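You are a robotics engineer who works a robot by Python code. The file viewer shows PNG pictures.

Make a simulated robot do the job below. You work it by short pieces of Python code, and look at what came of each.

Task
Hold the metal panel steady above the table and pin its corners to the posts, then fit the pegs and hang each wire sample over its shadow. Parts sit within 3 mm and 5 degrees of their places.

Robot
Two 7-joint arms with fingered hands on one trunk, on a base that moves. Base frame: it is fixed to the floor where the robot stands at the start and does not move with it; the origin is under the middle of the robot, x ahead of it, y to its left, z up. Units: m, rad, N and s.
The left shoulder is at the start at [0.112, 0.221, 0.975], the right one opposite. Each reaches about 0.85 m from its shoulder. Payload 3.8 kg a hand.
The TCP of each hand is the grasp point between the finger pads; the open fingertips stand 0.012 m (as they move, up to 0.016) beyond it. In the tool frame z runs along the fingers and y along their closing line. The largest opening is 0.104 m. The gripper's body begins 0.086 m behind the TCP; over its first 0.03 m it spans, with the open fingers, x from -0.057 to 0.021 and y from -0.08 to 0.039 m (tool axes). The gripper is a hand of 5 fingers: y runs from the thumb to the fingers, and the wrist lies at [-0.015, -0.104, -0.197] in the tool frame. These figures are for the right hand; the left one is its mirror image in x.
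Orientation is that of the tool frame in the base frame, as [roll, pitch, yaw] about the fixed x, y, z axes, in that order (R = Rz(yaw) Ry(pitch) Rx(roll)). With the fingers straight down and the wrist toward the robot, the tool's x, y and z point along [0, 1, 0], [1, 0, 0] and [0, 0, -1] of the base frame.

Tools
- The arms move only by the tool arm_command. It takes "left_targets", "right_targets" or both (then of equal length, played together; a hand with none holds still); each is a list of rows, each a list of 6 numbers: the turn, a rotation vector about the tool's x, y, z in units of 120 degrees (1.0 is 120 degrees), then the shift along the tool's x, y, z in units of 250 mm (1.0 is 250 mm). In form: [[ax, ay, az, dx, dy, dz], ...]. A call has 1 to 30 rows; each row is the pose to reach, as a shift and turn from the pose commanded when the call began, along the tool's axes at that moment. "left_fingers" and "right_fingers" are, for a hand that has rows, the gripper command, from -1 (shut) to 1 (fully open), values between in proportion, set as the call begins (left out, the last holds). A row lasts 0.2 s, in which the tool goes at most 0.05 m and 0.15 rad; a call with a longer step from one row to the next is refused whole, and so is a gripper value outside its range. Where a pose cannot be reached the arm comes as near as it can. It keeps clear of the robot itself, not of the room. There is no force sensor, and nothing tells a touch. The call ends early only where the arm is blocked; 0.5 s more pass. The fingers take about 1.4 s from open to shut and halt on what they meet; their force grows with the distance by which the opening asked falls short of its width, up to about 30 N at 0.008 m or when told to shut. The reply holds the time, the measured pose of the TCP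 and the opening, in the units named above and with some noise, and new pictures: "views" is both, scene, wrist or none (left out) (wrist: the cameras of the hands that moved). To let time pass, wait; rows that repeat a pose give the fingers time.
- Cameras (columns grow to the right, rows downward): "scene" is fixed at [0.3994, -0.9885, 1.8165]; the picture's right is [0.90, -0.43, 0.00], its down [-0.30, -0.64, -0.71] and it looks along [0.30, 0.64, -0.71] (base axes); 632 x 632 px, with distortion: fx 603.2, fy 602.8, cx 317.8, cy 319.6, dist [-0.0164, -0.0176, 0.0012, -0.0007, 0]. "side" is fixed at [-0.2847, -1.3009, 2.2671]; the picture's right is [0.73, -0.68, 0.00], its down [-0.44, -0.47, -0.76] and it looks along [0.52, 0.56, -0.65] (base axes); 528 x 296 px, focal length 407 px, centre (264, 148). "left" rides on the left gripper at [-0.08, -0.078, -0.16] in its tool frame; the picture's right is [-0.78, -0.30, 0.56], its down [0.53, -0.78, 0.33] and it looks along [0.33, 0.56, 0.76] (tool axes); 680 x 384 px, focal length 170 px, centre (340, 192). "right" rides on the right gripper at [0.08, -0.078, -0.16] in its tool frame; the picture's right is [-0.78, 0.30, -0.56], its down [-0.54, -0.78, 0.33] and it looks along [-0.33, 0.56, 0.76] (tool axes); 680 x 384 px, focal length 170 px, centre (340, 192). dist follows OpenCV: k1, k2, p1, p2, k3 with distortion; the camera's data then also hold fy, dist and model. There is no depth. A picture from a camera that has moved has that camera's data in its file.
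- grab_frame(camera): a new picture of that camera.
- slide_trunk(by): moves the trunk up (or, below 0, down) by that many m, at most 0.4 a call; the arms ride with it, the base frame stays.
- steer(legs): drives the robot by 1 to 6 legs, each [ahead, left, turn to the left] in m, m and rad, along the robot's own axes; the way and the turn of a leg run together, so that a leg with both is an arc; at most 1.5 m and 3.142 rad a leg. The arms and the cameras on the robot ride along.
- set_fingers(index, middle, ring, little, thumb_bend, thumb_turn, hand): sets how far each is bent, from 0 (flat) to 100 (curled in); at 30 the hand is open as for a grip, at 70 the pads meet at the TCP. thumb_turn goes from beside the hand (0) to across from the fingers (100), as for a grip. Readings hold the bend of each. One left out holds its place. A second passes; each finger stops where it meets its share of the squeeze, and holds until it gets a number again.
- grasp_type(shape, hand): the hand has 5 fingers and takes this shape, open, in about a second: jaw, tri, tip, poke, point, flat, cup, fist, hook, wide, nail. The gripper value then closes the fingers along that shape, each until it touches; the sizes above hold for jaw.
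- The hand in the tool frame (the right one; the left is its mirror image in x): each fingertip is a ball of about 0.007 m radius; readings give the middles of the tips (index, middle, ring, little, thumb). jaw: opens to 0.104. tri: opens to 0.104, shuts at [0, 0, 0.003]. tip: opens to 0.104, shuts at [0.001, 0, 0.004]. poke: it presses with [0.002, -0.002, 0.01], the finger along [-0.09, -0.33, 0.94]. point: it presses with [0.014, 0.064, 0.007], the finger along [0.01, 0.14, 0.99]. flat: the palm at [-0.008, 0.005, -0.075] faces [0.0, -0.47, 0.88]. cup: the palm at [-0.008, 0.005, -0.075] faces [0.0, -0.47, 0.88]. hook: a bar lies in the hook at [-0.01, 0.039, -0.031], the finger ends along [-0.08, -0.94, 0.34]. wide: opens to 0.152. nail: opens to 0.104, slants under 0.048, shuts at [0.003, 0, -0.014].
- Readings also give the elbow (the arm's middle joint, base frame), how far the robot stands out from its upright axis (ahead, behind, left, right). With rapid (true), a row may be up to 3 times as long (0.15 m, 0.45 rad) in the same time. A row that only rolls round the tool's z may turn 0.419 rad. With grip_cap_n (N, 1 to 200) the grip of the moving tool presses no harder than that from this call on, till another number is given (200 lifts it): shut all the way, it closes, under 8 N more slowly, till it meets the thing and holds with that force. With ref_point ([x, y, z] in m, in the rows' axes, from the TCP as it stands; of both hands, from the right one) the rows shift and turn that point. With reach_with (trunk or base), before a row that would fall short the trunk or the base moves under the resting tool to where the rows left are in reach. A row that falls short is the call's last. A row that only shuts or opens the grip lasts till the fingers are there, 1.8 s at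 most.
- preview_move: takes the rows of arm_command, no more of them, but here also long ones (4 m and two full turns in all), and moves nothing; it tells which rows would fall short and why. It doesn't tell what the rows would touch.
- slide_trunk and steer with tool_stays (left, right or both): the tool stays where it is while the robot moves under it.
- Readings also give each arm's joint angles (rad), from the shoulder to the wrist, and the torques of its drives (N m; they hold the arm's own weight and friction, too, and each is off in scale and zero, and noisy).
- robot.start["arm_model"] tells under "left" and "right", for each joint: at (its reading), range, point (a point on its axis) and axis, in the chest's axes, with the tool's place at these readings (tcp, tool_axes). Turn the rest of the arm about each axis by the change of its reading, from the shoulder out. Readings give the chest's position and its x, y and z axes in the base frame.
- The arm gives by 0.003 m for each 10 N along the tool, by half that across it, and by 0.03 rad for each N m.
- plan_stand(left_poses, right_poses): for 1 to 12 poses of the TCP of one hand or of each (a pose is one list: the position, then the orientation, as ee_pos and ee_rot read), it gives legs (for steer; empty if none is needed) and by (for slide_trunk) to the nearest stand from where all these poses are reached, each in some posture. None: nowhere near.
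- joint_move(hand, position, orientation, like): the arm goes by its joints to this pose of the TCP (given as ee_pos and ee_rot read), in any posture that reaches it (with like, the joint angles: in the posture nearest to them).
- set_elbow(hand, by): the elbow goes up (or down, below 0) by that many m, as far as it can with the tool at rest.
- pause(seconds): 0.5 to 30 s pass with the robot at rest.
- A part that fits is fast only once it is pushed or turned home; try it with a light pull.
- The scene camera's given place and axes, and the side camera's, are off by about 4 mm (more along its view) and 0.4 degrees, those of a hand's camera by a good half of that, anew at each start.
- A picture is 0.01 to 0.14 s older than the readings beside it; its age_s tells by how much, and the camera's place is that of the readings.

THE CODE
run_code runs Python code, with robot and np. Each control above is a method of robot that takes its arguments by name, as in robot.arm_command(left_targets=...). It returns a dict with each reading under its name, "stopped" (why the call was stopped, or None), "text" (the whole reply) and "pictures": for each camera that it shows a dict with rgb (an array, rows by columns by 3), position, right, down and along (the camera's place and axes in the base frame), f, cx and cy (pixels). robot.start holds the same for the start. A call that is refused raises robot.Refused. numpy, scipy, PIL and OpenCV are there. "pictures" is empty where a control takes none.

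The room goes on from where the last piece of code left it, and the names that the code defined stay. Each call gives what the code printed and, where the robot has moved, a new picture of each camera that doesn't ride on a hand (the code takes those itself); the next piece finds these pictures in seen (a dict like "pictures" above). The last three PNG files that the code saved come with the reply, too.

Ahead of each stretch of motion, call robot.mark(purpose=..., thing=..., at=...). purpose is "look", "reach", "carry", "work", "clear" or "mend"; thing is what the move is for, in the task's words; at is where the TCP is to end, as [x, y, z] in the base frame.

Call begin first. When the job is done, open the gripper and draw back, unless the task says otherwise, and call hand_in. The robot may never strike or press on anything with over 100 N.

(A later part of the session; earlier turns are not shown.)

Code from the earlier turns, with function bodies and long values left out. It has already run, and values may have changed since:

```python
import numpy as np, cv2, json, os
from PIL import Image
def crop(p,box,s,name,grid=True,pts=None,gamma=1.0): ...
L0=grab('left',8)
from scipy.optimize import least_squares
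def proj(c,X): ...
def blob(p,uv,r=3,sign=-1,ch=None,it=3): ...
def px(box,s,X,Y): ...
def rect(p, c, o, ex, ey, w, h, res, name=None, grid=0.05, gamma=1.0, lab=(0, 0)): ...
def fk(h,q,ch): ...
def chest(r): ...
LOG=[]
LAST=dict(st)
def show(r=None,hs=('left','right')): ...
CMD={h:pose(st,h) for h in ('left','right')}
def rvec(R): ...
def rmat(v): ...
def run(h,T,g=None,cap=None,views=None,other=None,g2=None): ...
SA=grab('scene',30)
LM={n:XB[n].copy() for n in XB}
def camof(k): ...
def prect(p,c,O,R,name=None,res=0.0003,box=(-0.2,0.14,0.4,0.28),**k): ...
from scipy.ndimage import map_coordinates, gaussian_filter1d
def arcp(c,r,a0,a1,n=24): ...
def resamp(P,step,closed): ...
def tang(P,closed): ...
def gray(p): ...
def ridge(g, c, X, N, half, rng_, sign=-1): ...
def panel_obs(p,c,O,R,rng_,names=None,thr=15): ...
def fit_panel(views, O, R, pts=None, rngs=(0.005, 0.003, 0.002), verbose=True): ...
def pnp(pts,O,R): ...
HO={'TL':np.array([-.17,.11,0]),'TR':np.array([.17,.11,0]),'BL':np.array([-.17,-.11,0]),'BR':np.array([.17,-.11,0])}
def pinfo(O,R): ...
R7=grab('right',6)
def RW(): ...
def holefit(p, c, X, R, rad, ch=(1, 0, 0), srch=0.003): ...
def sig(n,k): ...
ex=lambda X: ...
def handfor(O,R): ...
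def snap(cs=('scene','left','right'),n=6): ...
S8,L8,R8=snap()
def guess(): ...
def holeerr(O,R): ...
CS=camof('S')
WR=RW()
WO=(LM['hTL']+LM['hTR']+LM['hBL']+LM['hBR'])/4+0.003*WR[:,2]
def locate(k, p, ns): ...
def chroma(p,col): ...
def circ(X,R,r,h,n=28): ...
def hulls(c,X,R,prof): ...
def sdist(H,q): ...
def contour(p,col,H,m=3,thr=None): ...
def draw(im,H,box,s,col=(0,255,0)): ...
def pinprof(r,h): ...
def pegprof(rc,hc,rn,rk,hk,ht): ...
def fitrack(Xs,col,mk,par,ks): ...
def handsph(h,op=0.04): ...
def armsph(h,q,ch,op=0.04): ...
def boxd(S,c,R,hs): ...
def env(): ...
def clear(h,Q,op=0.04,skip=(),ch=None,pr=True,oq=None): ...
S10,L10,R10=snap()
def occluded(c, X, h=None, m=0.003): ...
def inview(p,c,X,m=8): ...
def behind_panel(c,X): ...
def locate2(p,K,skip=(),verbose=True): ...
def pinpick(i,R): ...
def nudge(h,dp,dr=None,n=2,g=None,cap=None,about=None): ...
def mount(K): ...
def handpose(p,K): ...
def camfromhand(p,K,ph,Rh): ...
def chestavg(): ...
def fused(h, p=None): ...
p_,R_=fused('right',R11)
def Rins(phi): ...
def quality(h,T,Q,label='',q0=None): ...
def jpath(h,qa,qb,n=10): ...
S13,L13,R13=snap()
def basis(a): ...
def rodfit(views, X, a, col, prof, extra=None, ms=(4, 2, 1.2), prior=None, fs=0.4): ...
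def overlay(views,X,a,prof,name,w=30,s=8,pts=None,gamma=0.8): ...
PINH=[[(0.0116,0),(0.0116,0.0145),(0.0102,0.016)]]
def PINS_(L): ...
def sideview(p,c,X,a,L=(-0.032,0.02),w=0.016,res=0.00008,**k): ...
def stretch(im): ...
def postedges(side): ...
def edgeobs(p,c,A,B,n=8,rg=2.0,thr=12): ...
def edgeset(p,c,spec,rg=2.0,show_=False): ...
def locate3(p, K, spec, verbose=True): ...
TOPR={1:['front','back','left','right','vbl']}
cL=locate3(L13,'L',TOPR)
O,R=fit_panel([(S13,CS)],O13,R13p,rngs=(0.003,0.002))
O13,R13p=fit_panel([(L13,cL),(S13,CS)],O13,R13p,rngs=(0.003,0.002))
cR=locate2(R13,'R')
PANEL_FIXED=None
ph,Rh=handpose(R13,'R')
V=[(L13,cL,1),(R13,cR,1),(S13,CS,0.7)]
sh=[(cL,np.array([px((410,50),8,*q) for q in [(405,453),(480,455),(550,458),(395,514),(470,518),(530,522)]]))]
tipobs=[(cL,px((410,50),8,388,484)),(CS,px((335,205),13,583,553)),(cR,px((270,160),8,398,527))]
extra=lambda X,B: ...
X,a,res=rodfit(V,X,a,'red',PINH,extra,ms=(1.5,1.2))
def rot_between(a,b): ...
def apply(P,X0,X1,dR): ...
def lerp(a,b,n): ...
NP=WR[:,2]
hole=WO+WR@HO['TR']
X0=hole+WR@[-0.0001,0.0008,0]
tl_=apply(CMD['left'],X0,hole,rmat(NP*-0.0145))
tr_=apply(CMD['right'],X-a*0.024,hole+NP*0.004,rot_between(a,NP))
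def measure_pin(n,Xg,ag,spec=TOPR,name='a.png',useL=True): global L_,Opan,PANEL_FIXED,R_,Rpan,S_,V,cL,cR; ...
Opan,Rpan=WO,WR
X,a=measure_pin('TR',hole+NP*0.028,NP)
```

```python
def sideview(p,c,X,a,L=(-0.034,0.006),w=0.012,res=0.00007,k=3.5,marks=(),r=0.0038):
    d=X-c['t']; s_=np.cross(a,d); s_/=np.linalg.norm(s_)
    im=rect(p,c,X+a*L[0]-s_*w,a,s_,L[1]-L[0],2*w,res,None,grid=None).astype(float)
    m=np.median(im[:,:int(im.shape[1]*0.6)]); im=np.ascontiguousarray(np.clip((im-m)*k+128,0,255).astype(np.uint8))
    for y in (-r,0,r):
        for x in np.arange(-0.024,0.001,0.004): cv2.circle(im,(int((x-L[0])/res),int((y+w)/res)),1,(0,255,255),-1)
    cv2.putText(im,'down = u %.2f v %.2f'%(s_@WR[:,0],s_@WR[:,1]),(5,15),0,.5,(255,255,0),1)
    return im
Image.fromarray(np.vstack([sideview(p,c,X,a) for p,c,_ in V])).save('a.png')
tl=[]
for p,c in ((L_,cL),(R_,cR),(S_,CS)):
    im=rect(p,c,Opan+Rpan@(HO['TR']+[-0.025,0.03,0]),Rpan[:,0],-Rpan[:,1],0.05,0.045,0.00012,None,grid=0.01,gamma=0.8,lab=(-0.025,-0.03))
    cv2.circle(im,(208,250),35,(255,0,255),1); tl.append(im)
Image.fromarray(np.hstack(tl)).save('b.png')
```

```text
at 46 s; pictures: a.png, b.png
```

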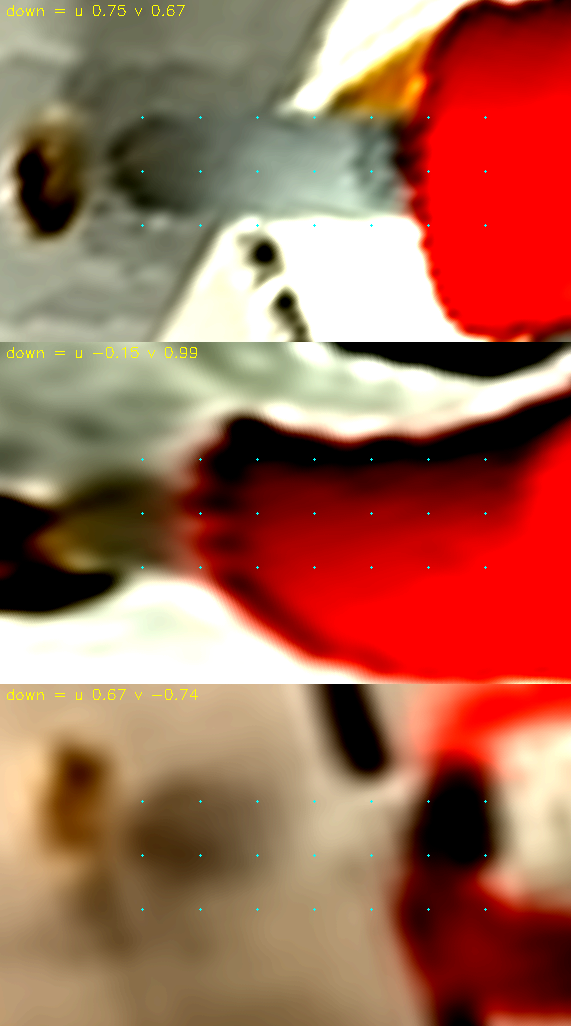

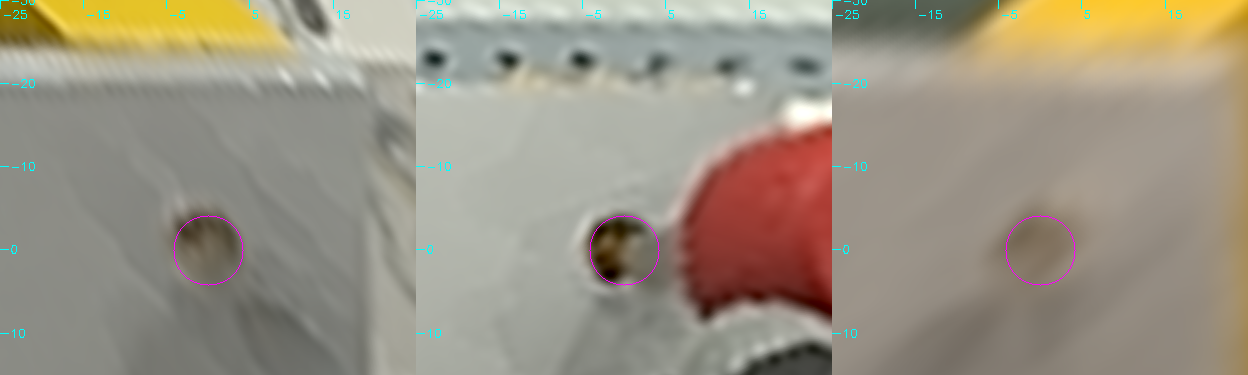

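```python
def shifted(h,d): return (CMD[h][0]+WR@(np.array(d)/1e3),CMD[h][1])
run('right',lerp(CMD['right'],shifted('right',[-0.5,0.4,-4.0]),3),other=lerp(CMD['left'],shifted('left',[0.3,-1.6,0]),3)); show(); print(LAST['right_fingertips'])
X,a=measure_pin('TR',hole+NP*0.0245,NP,name='c.png')
Image.fromarray(np.vstack([sideview(p,c,X,a) for p,c,_ in V])).save('a.png')
def cornerview(n,name='b.png'):
    tl=[]
    for p,c in ((L_,cL),(R_,cR),(S_,CS)):
        im=rect(p,c,Opan+Rpan@(HO[n]+[-0.025,0.03,0]),Rpan[:,0],-Rpan[:,1],0.05,0.045,0.00012,None,grid=0.01,gamma=0.8,lab=(-0.025,-0.03))
        cv2.circle(im,(208,250),35,(255,0,255),1); tl.append(im)
    Image.fromarray(np.hstack(tl)).save(name)
cornerview('TR')
```

```text
left [ 0.8364 -0.1689  1.2169] [3.068 0.104 1.165] open 0.0001  dev mm [-0.2  1.3  2.2] mrad [-3. -5.  4.]
   q [1.635, 0.258, -1.239, 1.349, 0.948, -1.457, 1.044] tau [21.06, 1.69, 9.51, 0.47, -2.08, 1.19, 0.07] bend [69.0, 71.0, 73.0, 71.0, 72.0, 100.0]
right [ 0.793  -0.335   1.2127] [ 1.4   -0.827  1.631] open 0.0108  dev mm [0.1 2.8 2.5] mrad [-5. -2. -1.]
   q [0.34, 0.379, -0.37, 1.785, -1.492, -0.62, 2.7] tau [12.13, 2.33, 3.6, 5.47, -0.73, -0.17, -0.04] bend [60.0, 74.0, 100.0, 100.0, 65.0, 100.0]
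t 47.2 base [0.2955, 0.084, -0.395] chest [0.2756, 0.0913, 1.2779] [0.9243, -0.3803, -0.0326]
[[0.0066, 0.0202, 0.0035], [-0.0099, -0.004, -0.0018], [-0.0251, -0.0043, -0.0656], [-0.0371, -0.0053, -0.0712], [0.0011, -0.0109, 0.0019]]
edges 40 d [-0.4  1.2 -0.2  0.5  0.  -0.2] res px 0.18
scene: TL [-1.38 -3.44 -0.15]  TR [-1.41  1.39 -0.21]  BL [ 1.75 -3.42 -0.18]  BR [ 1.71  1.41 -0.24]  
left : TL [-0.58 -2.94  0.06]  TR [-0.62  1.9   0.21]  BL [ 2.55 -2.92  0.17]  BR [2.52 1.92 0.32]  
locate R 0 0 163 d [ 0.5  1.2  0.7  0.7 -1.2  0.3] res 0.18
res 0.21 in tool [ 2.8  6.2 13. ] [-0.0842 -0.0653  0.9943] head [-0.96  0.31 25.55] axis [-0.0338 -0.0073  0.9994] tip [-0.15  0.49  1.56]
at 47 s; pictures: scene, side, c.png, a.png, b.png
```

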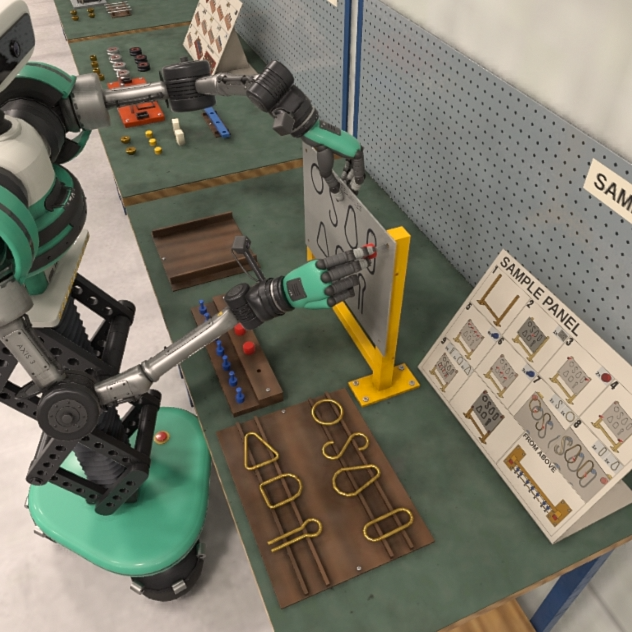

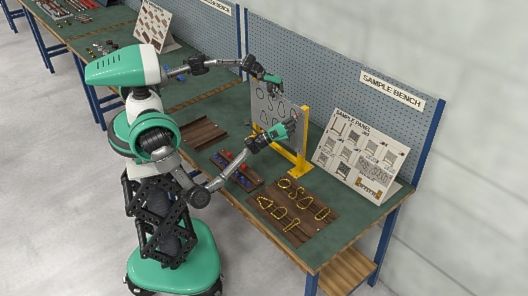

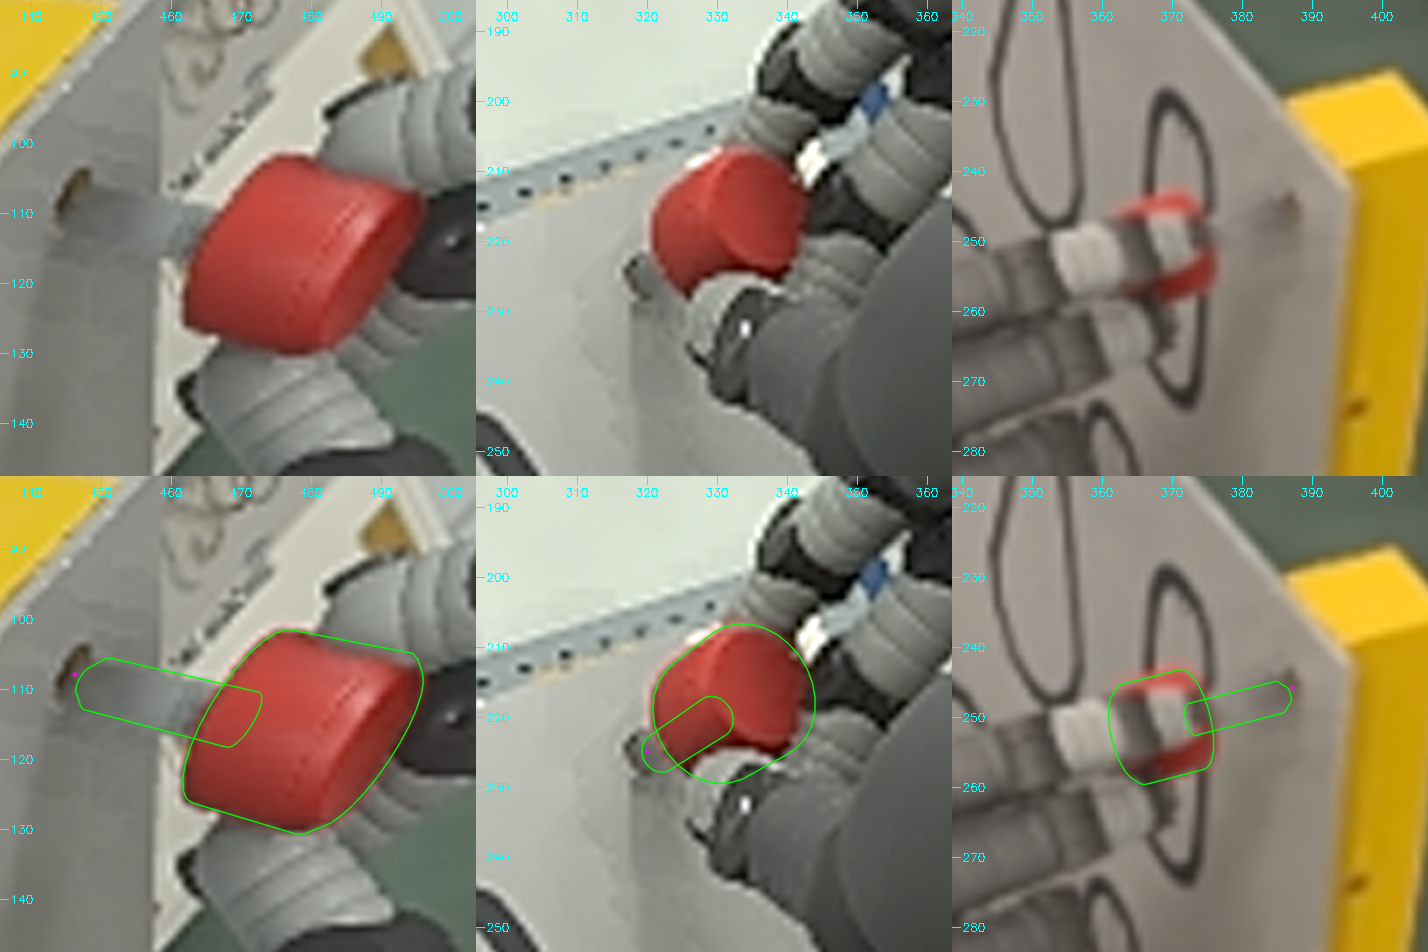

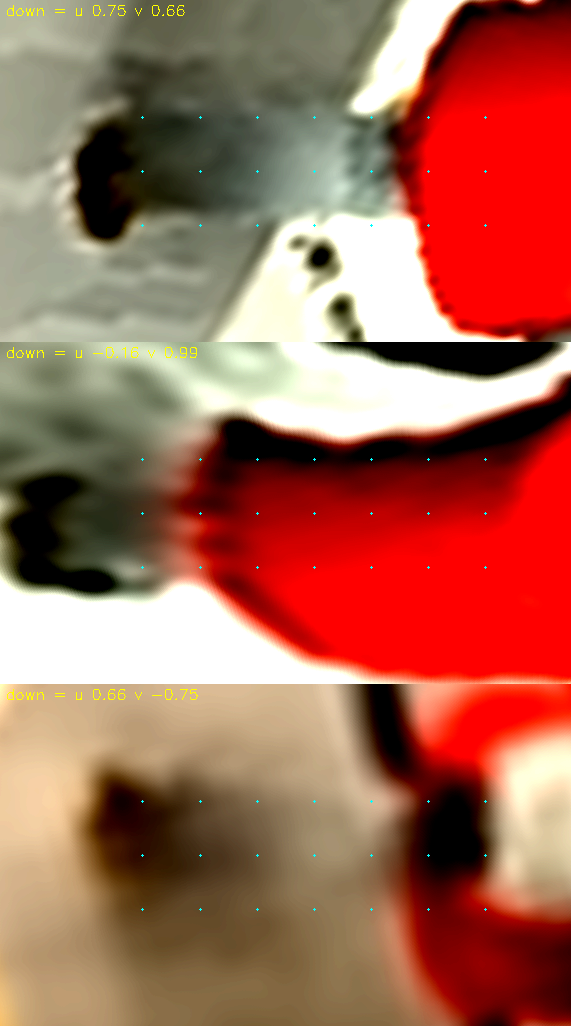

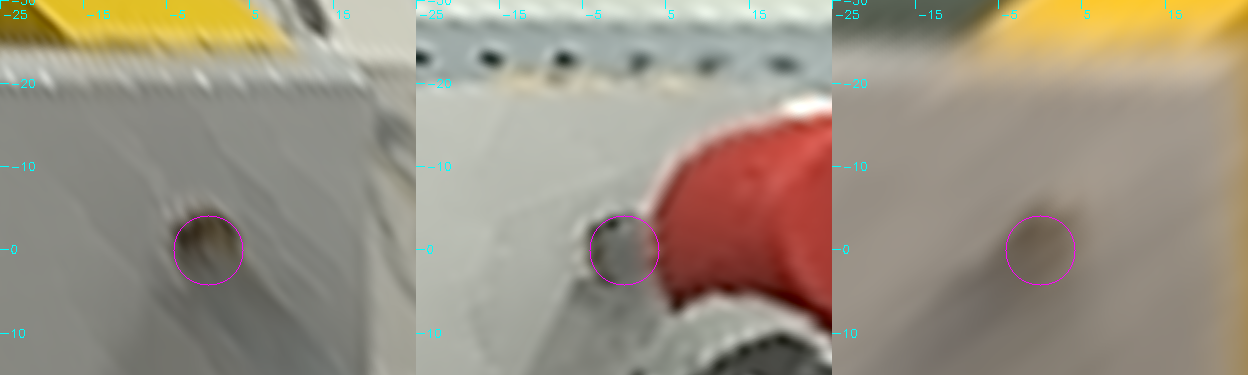

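```python
run('left',lerp(CMD['left'],shifted('left',[0.4,-1.6,0]),2)); show()
X,a=measure_pin('TR',X,a,name='c.png'); cornerview('TR')
```

```text
left [ 0.8368 -0.1692  1.2151] [3.068 0.104 1.167] open 0.0001  dev mm [0.2 1.4 2. ] mrad [-3. -5.  6.]
   q [1.632, 0.258, -1.241, 1.351, 0.946, -1.456, 1.045] tau [20.82, 0.49, 9.72, 0.72, -1.94, 1.48, 0.08] bend [69.0, 71.0, 73.0, 71.0, 72.0, 100.0]
right [ 0.7932 -0.3351  1.2124] [ 1.4   -0.827  1.631] open 0.0108  dev mm [0.3 2.7 2.2] mrad [-5. -2. -1.]
   q [0.342, 0.38, -0.37, 1.784, -1.494, -0.62, 2.702] tau [11.97, 2.44, 3.64, 5.88, -0.63, -0.19, -0.11] bend [60.0, 74.0, 100.0, 100.0, 65.0, 100.0]
t 48.1 base [0.2955, 0.084, -0.395] chest [0.2757, 0.0916, 1.2779] [0.9243, -0.3803, -0.0325]
edges 40 d [ 0.5  0.4  0.1 -0.1 -0.2 -0.8] res px 0.11
scene: TL [-1.35 -4.97 -0.06]  TR [-1.37 -1.4  -0.04]  BL [ 0.95 -4.95 -0.1 ]  BR [ 0.94 -1.39 -0.09]  
left : TL [-1.03 -4.27  0.41]  TR [-1.05 -0.88  0.31]  BL [ 1.16 -4.26  0.41]  BR [ 1.14 -0.87  0.31]  
locate R 0 0 161 d [-0.1  1.   1.8  0.6 -1.3  0.1] res 0.16
res 0.16 in tool [ 2.7  6.2 13. ] [-0.084  -0.0685  0.9941] head [-0.98 -0.06 25.38] axis [-0.0307 -0.0054  0.9995] tip [-0.25  0.07  1.39]
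at 48 s; pictures: scene, side, c.png, b.png
```

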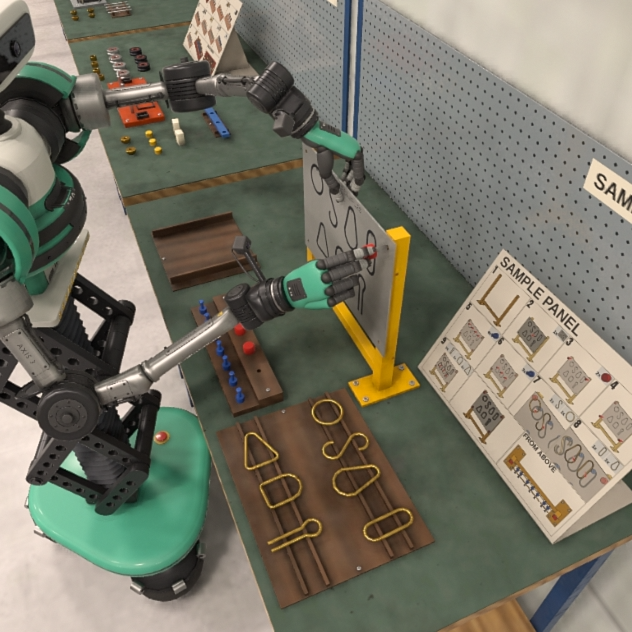

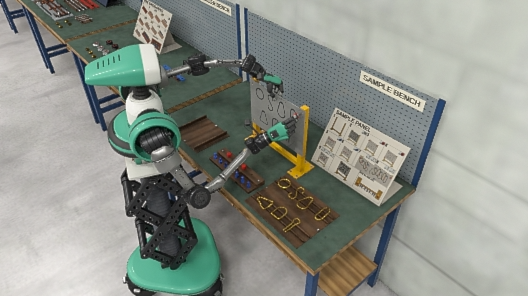

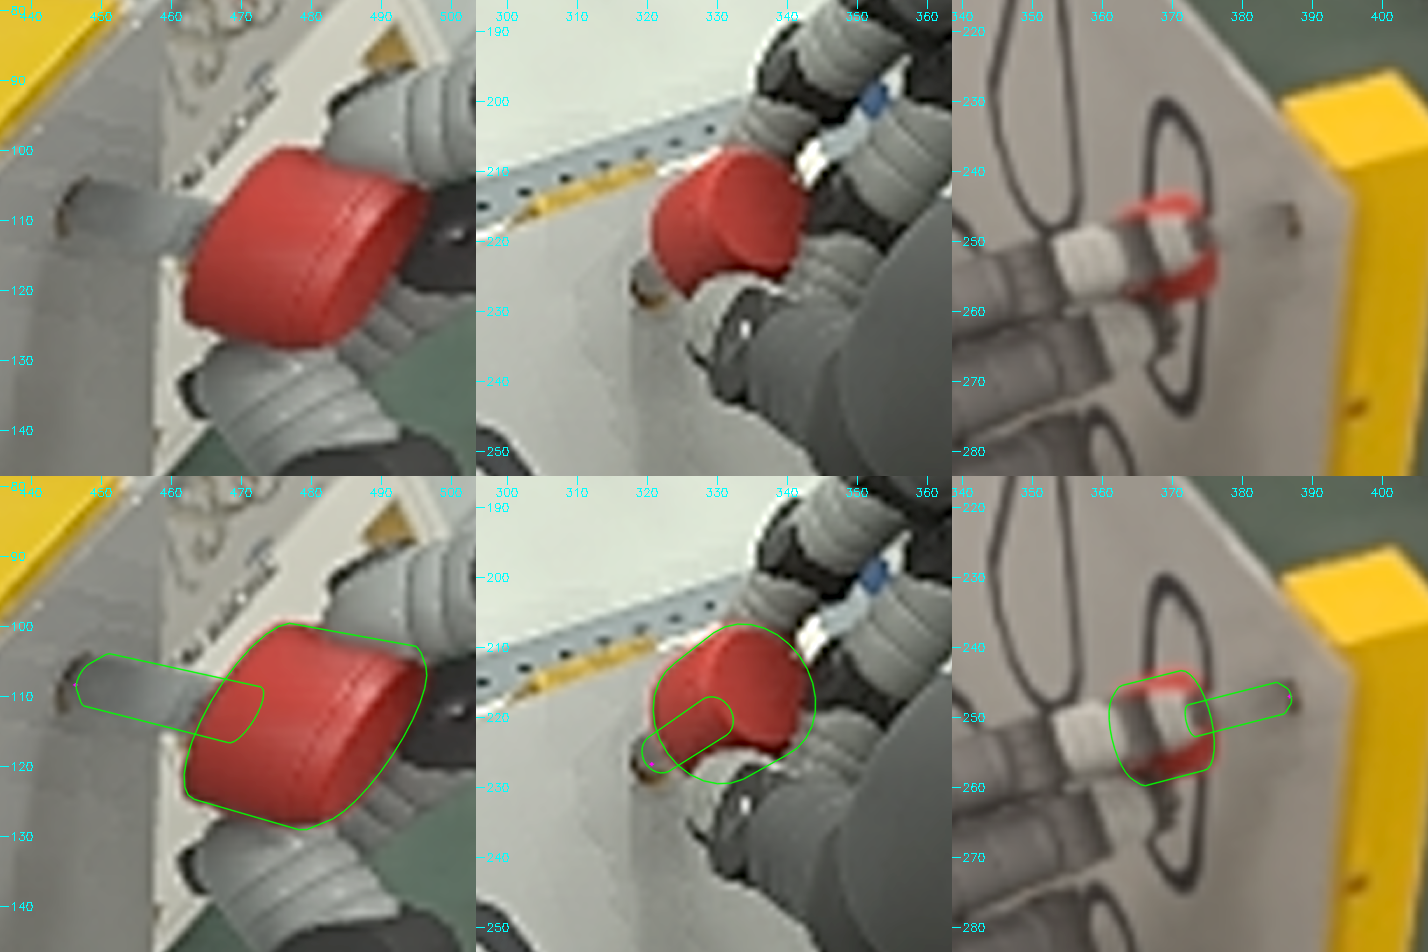

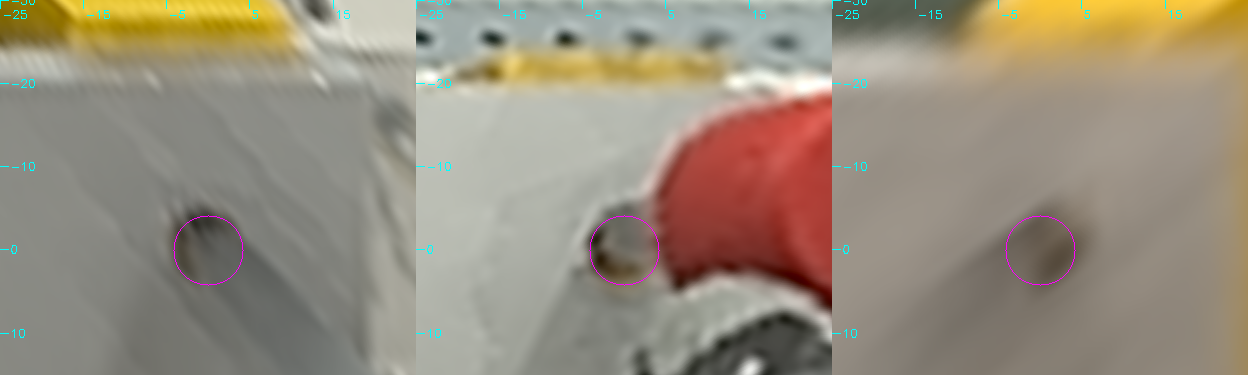

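```python
robot.mark(purpose='work',thing='pin',at=[float(x) for x in hole+NP*0.013])
Tl=lerp(CMD['left'],shifted('left',[0.9,1.7,0]),2); Tl=Tl+[Tl[-1]]*3
Tr=[shifted('right',d) for d in ([0.4,-0.2,-0.5],[0.7,-0.3,-2],[0.7,-0.3,-4],[0.7,-0.3,-6],[0.7,-0.3,-8])]
run('right',Tr,other=Tl); show(); print(LAST['right_fingertips'])
X,a=measure_pin('TR',X-NP*0.007,a,name='c.png'); cornerview('TR')
```

```text
left [ 0.8366 -0.1706  1.2143] [3.067 0.101 1.168] open 0.001  dev mm [ 0.   0.9 -0.5] mrad [-0. -7.  8.]
   q [1.634, 0.253, -1.241, 1.344, 0.944, -1.457, 1.044] tau [21.78, -0.12, 10.06, 1.25, -1.78, 1.75, 0.16] bend [69.0, 71.0, 73.0, 71.0, 73.0, 100.0]
right [ 0.8    -0.337   1.2122] [ 1.402 -0.826  1.631] open 0.0095  dev mm [-0.8  1.8  2.3] mrad [-6. -1.  1.]
   q [0.365, 0.37, -0.377, 1.752, -1.504, -0.618, 2.714] tau [13.85, 1.82, 3.46, 6.27, -0.68, 0.1, -0.04] bend [61.0, 74.0, 100.0, 100.0, 66.0, 100.0]
t 49.6 base [0.2955, 0.084, -0.395] chest [0.2755, 0.0915, 1.2779] [0.9242, -0.3804, -0.0325]
[[0.0092, 0.0189, 0.004], [-0.01, -0.005, -0.0017], [-0.0251, -0.0043, -0.0656], [-0.0371, -0.0053, -0.0712], [0.0001, -0.0113, 0.0018]]
edges 39 d [ 0.5  0.9 -0.4  0.3 -0.4 -0.4] res px 0.12
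scene: TL [-0.54 -4.81 -0.27]  TR [-0.55 -1.53 -0.46]  BL [ 1.59 -4.8  -0.3 ]  BR [ 1.57 -1.52 -0.5 ]  
left : TL [ 0.36 -3.95  0.26]  TR [ 0.34 -0.43  0.38]  BL [ 2.64 -3.94  0.23]  BR [ 2.62 -0.42  0.36]  
locate R 0 0 159 d [-0.7 -0.   0.1 -0.2  0.6 -0.8] res 0.16
res 0.20 in tool [ 2.9  5.5 13.1] [-0.1426 -0.0562  0.9882] head [-0.38 -1.11 17.85] axis [-0.0788  0.0302  0.9964] tip [ 1.51 -1.84 -6.07]
at 50 s; pictures: scene, side, c.png, b.png
```

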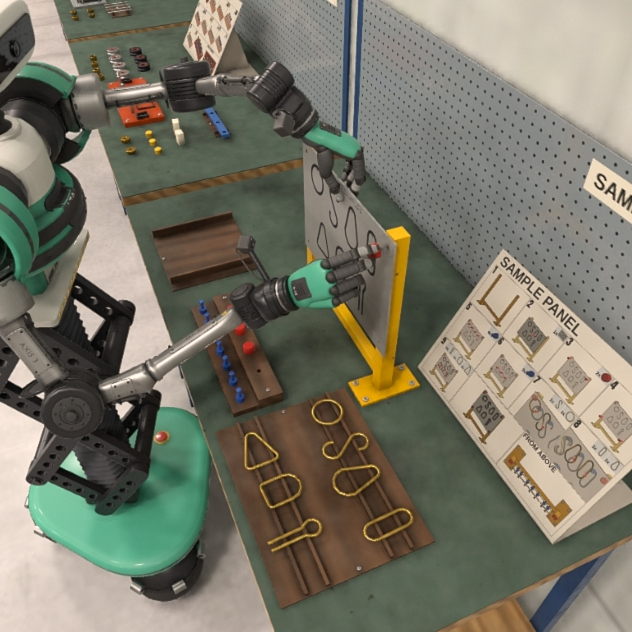

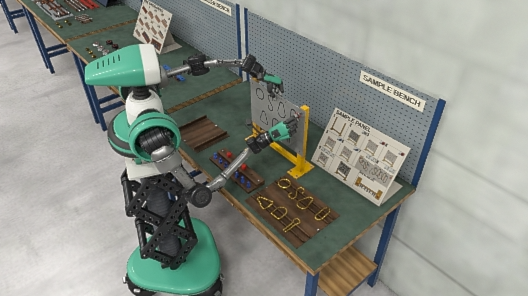

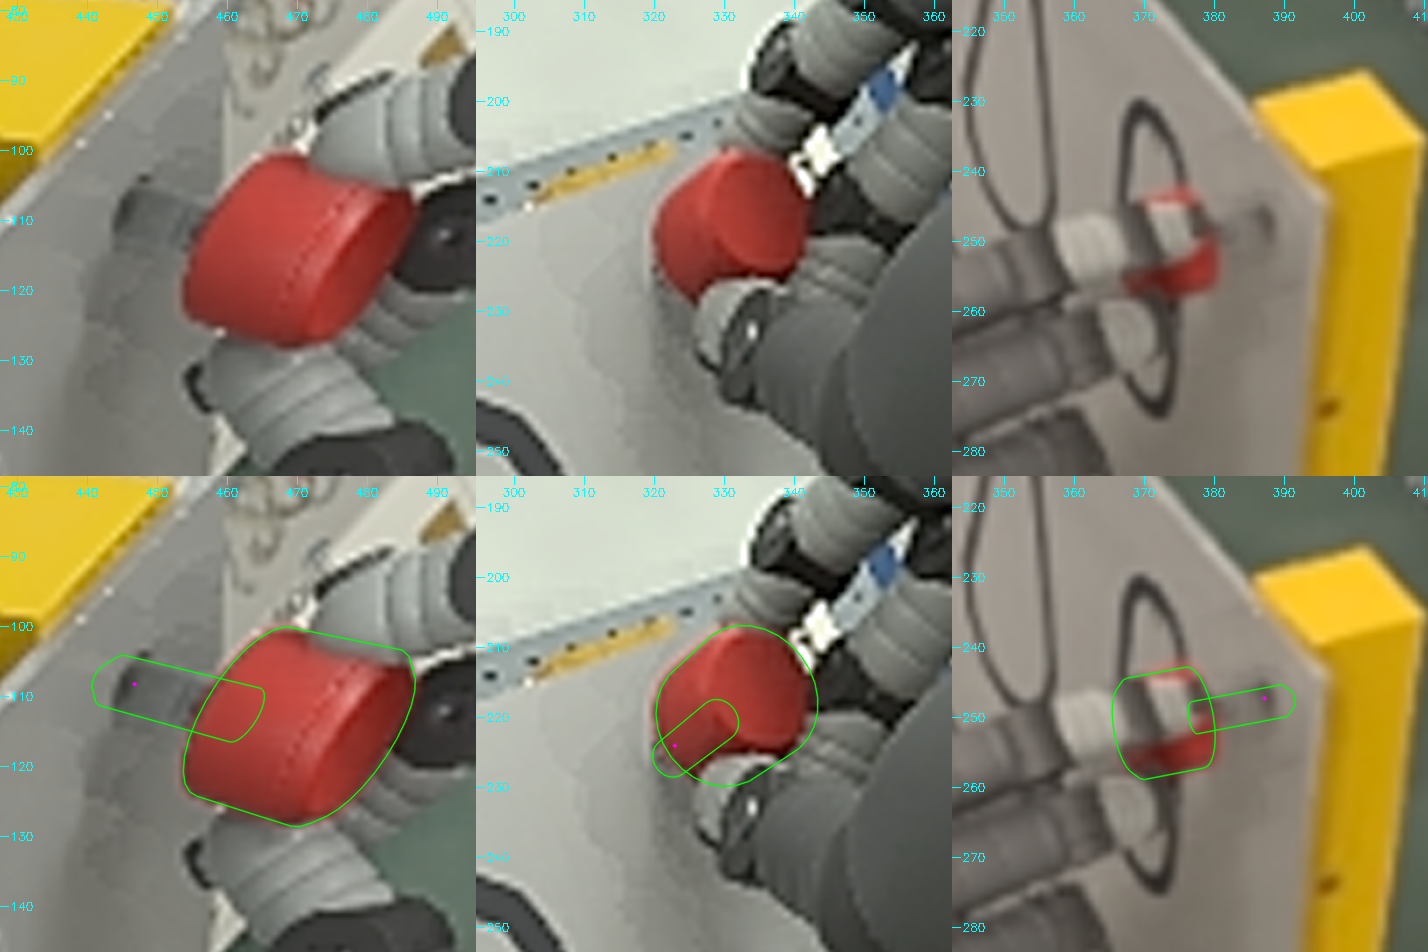

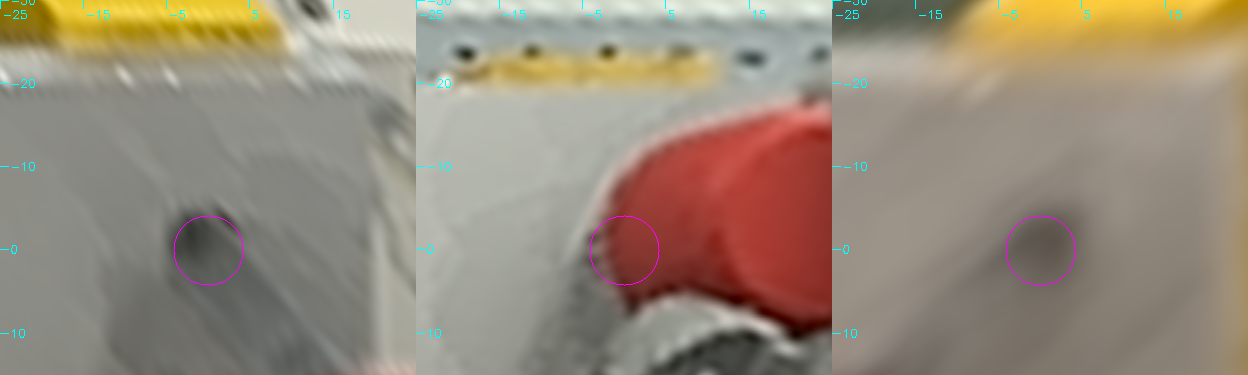

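```python
Tr=[shifted('right',[0.3*min(1,d/6),0.6*min(1,d/6),-d]) for d in (2,5,8,11,14,16.5,18.5,19.5)]
run('right',Tr); show(); print(LAST['right_fingertips'])
X,a=measure_pin('TR',hole+NP*0.001,NP,name='c.png')
```

```text
left [ 0.8355 -0.1712  1.2162] [3.065 0.101 1.167] open 0.0016  dev mm [-1.1  0.3  1.4] mrad [-1. -8.  7.]
   q [1.635, 0.251, -1.241, 1.342, 0.944, -1.457, 1.044] tau [21.27, -0.82, 10.2, 2.22, -1.19, 1.69, 0.12] bend [68.0, 70.0, 72.0, 71.0, 73.0, 100.0]
right [ 0.8161 -0.3388  1.2115] [ 1.399 -0.828  1.631] open 0.004  dev mm [-4.2  1.1  1. ] mrad [-4. -3. -1.]
   q [0.415, 0.349, -0.396, 1.684, -1.529, -0.618, 2.744] tau [17.54, 0.33, 2.77, 6.39, -0.83, 0.77, -0.07] bend [59.0, 75.0, 100.0, 100.0, 67.0, 100.0]
t 51.7 base [0.2955, 0.084, -0.395] chest [0.2759, 0.0904, 1.2767] [0.9243, -0.3803, -0.0315]
[[0.0117, 0.0201, 0.0053], [-0.0098, -0.0086, -0.0032], [-0.0251, -0.0043, -0.0656], [-0.0371, -0.0053, -0.0712], [0.0007, -0.0091, 0.0024]]
edges 40 d [ 1.2  0.3  0.1  0.4 -1.1 -0.3] res px 0.14
scene: TL [ 0.46 -4.09  0.79]  TR [ 0.43 -0.12  0.23]  BL [ 3.03 -4.06  3.23]  BR [ 3.01 -0.09  2.68]  
left : TL [ 0.85 -3.86  0.68]  TR [0.83 0.07 0.46]  BL [ 3.4  -3.84  2.71]  BR [3.37 0.09 2.49]  
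locate R 0 0 154 d [-0.   0.3  0.2  0.5 -0.  -0.4] res 0.19
res 0.17 in tool [ 3.7  6.1 12.7] [-0.1334 -0.1599  0.9781] head [ 0.32 -0.13  3.87] axis [0.0031 0.0948 0.9955] tip [  0.24  -2.4  -20.02]
at 52 s; pictures: scene, side, c.png
```

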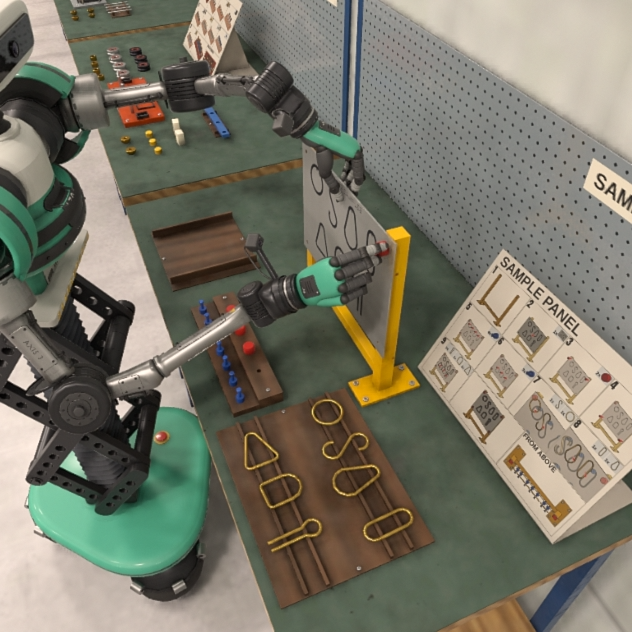

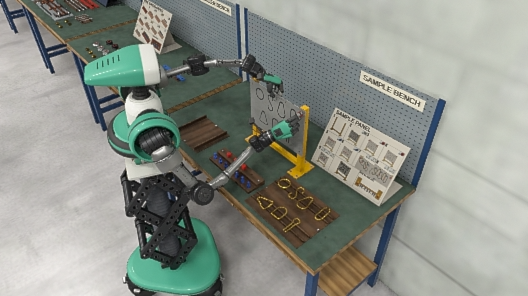

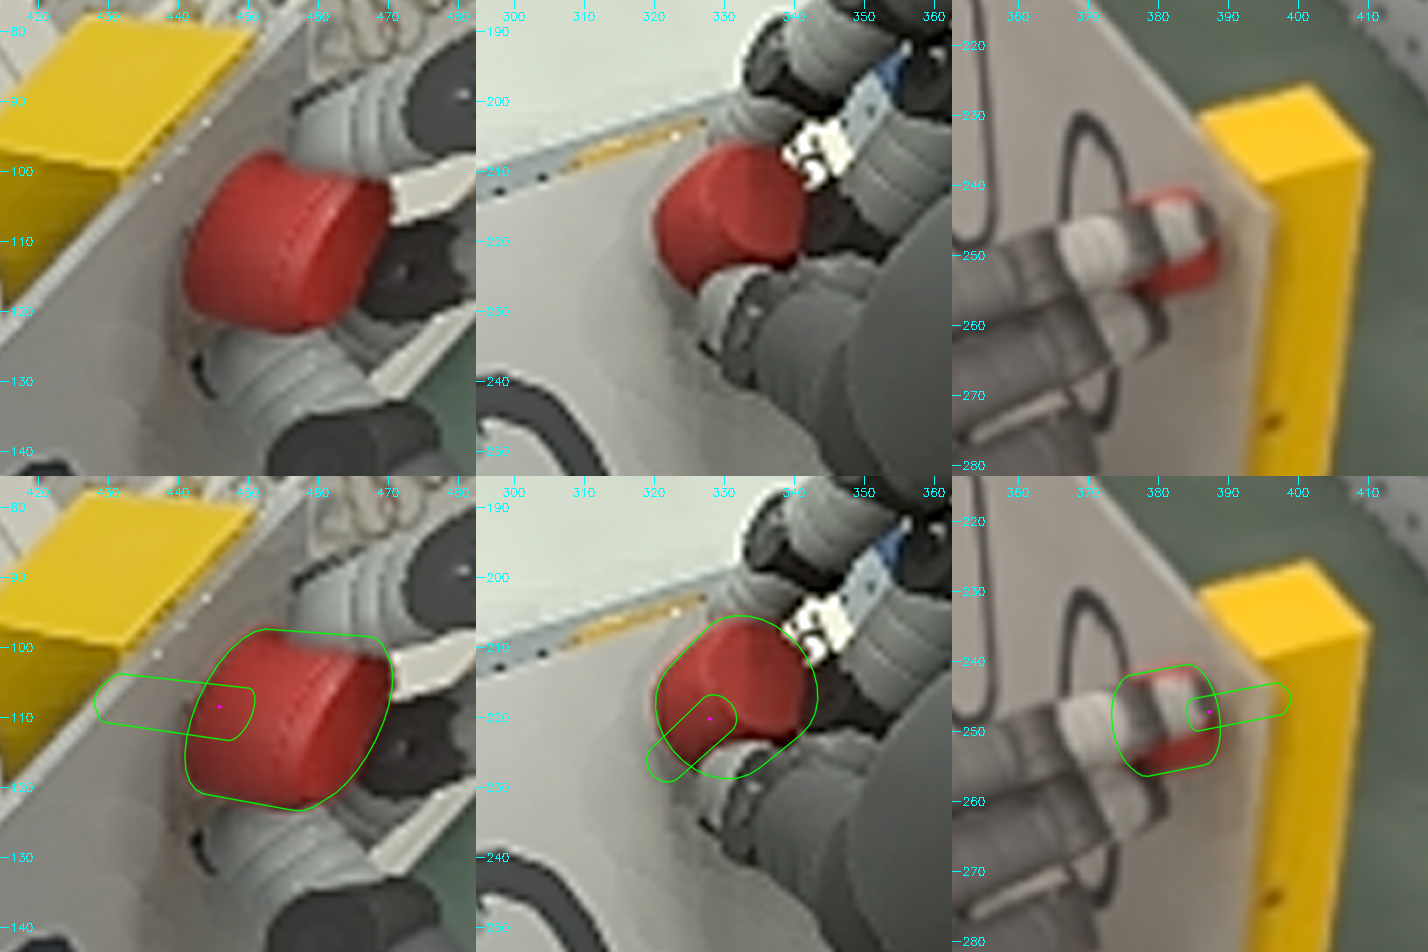

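```python
def jac(h,q,ch=None):
    p,R,P,A=fk(h,q,ch or chest(LAST)); return np.r_[np.cross(A,p-P).T,A.T]
def force(h,ref,cur=None):
    cur=cur or LAST; J=jac(h,cur[h+'_joint angles']); d=np.array(cur[h+'_joint torques'])-ref[h+'_joint torques']
    w=1/np.array([.6,.6,.4,.4,.2,.2,.1]); F=np.linalg.lstsq(J[:3].T*w[:,None],d*w,rcond=None)[0]
    return F@WR   # force that the hand applies: right, up, toward the robot
for l in LOG[-5:]: print(l['clock'],force('right',LOG[-3],l),force('left',LOG[-3],l))
print(np.round(jac('right',LAST['right_joint angles'])[:3].T@WR,2))
```

```text
46.2 [-0.0637  0.2648 -0.3678] [-2.1971  1.9528 -0.5677]
47.2 [ 0.2579  0.0445 -0.9643] [-1.6452  0.1603 -0.3426]
48.1 [0. 0. 0.] [0. 0. 0.]
49.6 [-0.0588  2.4753 -4.5424] [0.8257 1.1999 0.8982]
51.7 [  0.2179   6.7329 -15.6345] [0.4499 1.0918 3.7334]
[[ 0.02  0.62 -0.06]
 [ 0.28 -0.03  0.09]
 [ 0.51  0.22  0.13]
 [-0.23  0.46  0.14]
 [ 0.04 -0.08 -0.03]
 [-0.19 -0.05 -0.1 ]
 [-0.02  0.03  0.01]]
at 52 s; pictures: none, as the robot has not moved
```

```python
ref=LOG[-3]
Tr=[shifted('right',d) for d in ([0,-0.8,-0.5],[0,-1.2,-2],[0,-1.2,-3.5],[0,-1.2,-5])]
run('right',Tr); show(); print(LAST['right_fingertips'],force('right',ref))
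X,a=measure_pin('TR',hole+NP*0.002,NP,name='c.png')
```

```text
left [ 0.8346 -0.1705  1.2178] [3.065 0.101 1.167] open 0.0  dev mm [-2.  1.  3.] mrad [-1. -8.  7.]
   q [1.635, 0.251, -1.241, 1.342, 0.944, -1.457, 1.045] tau [21.55, -1.13, 10.2, 2.57, -1.08, 1.8, 0.14] bend [68.0, 71.0, 73.0, 71.0, 72.0, 100.0]
right [ 0.8184 -0.3399  1.2112] [ 1.397 -0.828  1.632] open 0.0033  dev mm [-6.9  0.2  1.9] mrad [-4. -4. -2.]
   q [0.428, 0.346, -0.403, 1.662, -1.545, -0.621, 2.761] tau [17.96, 0.3, 2.92, 6.35, -0.57, 1.13, -0.17] bend [59.0, 75.0, 100.0, 100.0, 67.0, 100.0]
t 52.9 base [0.2954, 0.084, -0.395] chest [0.2744, 0.0916, 1.2777] [0.9243, -0.3805, -0.0309]
[[0.0124, 0.0196, 0.0048], [-0.0098, -0.0086, -0.0032], [-0.0251, -0.0043, -0.0656], [-0.0371, -0.0053, -0.0712], [-0.0002, -0.0086, 0.0015]] [  0.8426   7.3323 -19.3878]
edges 40 d [ 0.5  0.2  0.1  0.4 -0.6 -0. ] res px 0.11
scene: TL [ 0.55 -3.35  2.22]  TR [ 0.54 -0.9   0.22]  BL [ 2.14 -3.34  3.58]  BR [ 2.13 -0.89  1.57]  
left : TL [ 0.83 -3.09  2.61]  TR [ 0.81 -0.59  0.36]  BL [ 2.45 -3.08  3.08]  BR [ 2.43 -0.59  0.82]  
locate R 0 0 154 d [ 0.   0.1  0.5  1.  -0.3 -0.7] res 0.15
res 0.16 in tool [ 5.1  5.7 12.1] [-0.1373 -0.2044  0.9692] head [ 0.11 -0.62  1.03] axis [0.0328 0.1238 0.9918] tip [ -0.67  -3.59 -22.77]
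at 53 s; pictures: scene, side, c.png
```

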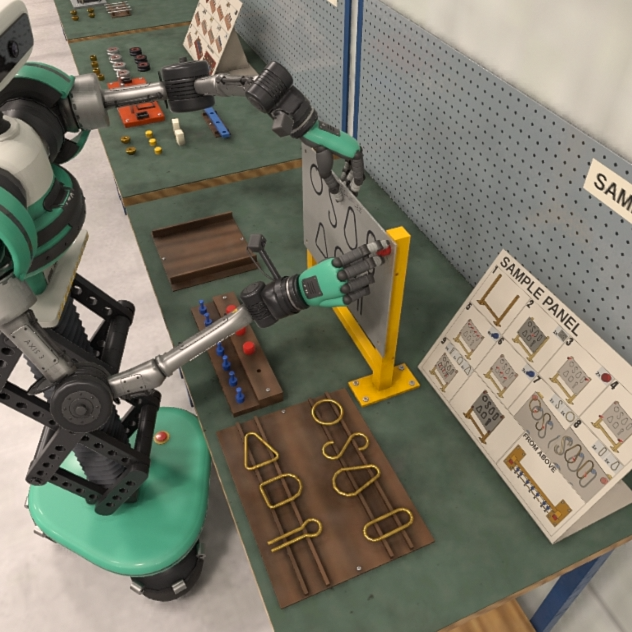

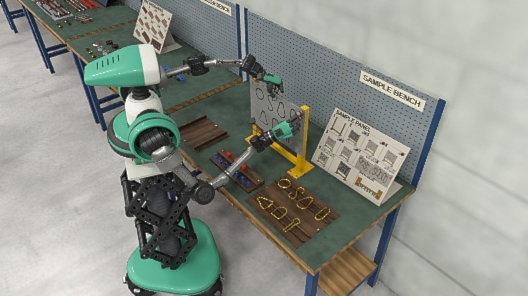

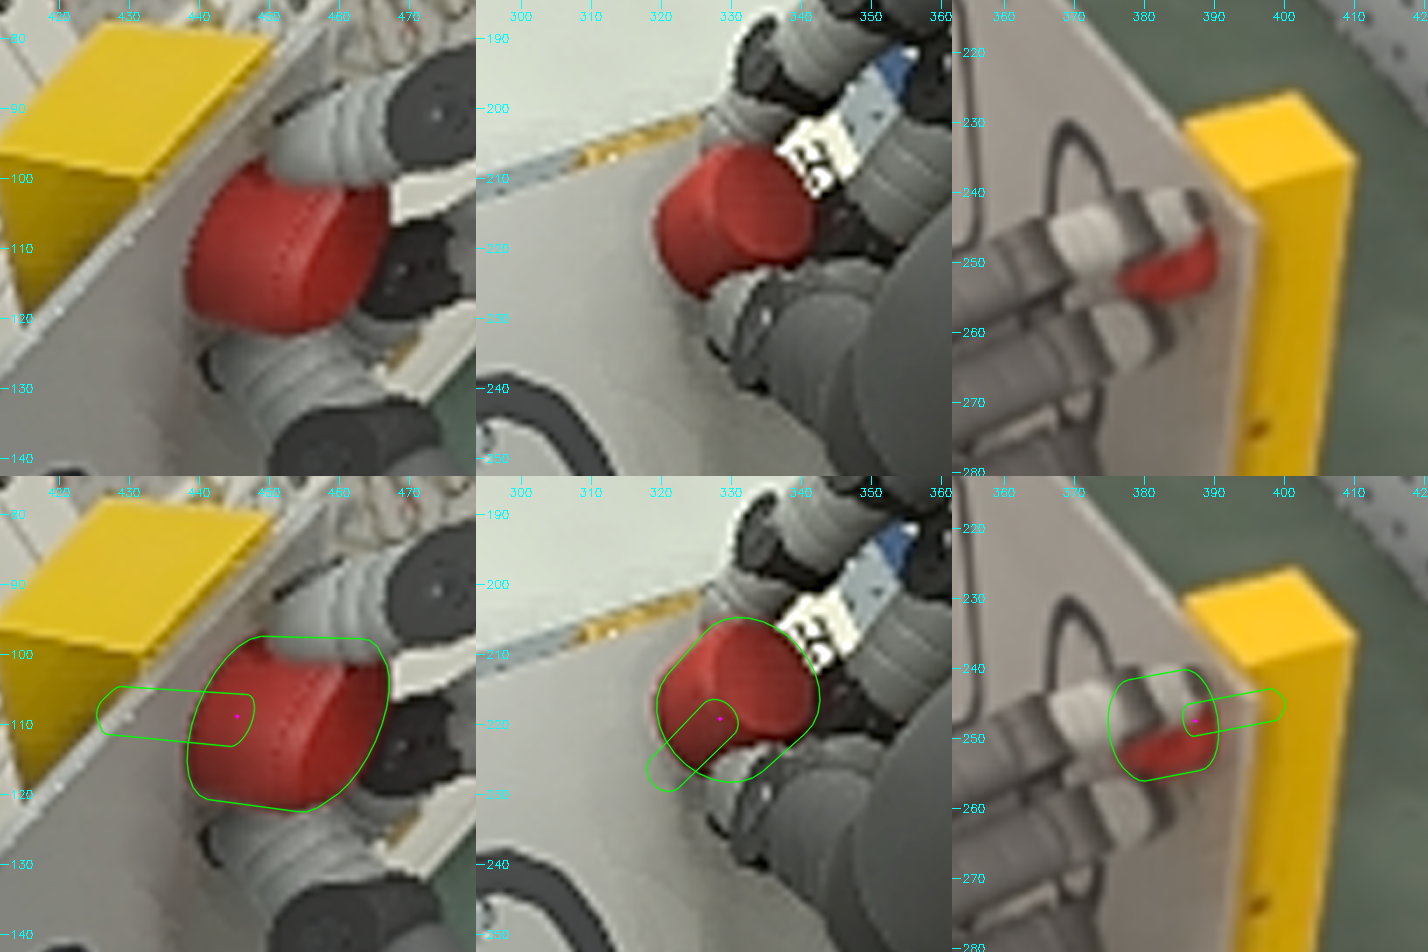

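```python
Tr=[shifted('right',d) for d in ([-0.2,-1.0,0],[-0.4,-2.0,-0.5],[-0.4,-2.4,-1.0])]
run('right',Tr); show(); print(LAST['right_fingertips'],force('right',ref))
X,a=measure_pin('TR',hole+NP*0.001,NP,name='c.png')
```

```text
left [ 0.8344 -0.1703  1.218 ] [3.065 0.101 1.167] open 0.0  dev mm [-2.2  1.2  3.2] mrad [-1. -8.  7.]
   q [1.634, 0.251, -1.241, 1.342, 0.944, -1.457, 1.044] tau [21.21, -1.84, 10.16, 2.56, -0.98, 1.74, 0.12] bend [68.0, 71.0, 73.0, 71.0, 72.0, 100.0]
right [ 0.8178 -0.3399  1.2098] [ 1.391 -0.825  1.637] open 0.0038  dev mm [-8.5 -0.1  2.9] mrad [-7. -8. -1.]
   q [0.433, 0.346, -0.408, 1.653, -1.559, -0.627, 2.779] tau [17.18, 0.19, 2.29, 4.77, -0.41, 1.23, -0.18] bend [58.0, 75.0, 100.0, 100.0, 67.0, 100.0]
t 53.8 base [0.2955, 0.084, -0.395] chest [0.2739, 0.0919, 1.2777] [0.9243, -0.3805, -0.0304]
[[0.0135, 0.0204, 0.005], [-0.0098, -0.0086, -0.0032], [-0.0251, -0.0043, -0.0656], [-0.0371, -0.0053, -0.0712], [0.0002, -0.0078, 0.0005]] [  1.4151   5.4166 -21.4158]
edges 40 d [ 0.5  0.2 -0.1  0.4 -0.5 -0. ] res px 0.09
scene: TL [-0.28 -3.33  1.98]  TR [-0.29 -1.82 -0.41]  BL [ 0.69 -3.33  1.98]  BR [ 0.68 -1.82 -0.41]  
left : TL [ 0.69 -2.37  2.85]  TR [ 0.67 -0.85  0.26]  BL [ 1.67 -2.37  2.65]  BR [ 1.66 -0.84  0.06]  
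locate R 0 0 154 d [-1.   0.6  0.6  0.2  0.8 -1.7] res 0.15
res 0.17 in tool [ 5.3  6.5 12.1] [-0.1305 -0.1797  0.975 ] head [ 0.1  -0.78  0.69] axis [0.0183 0.0967 0.9951] tip [ -0.34  -3.1  -23.2 ]
at 54 s; pictures: scene, side, c.png
```

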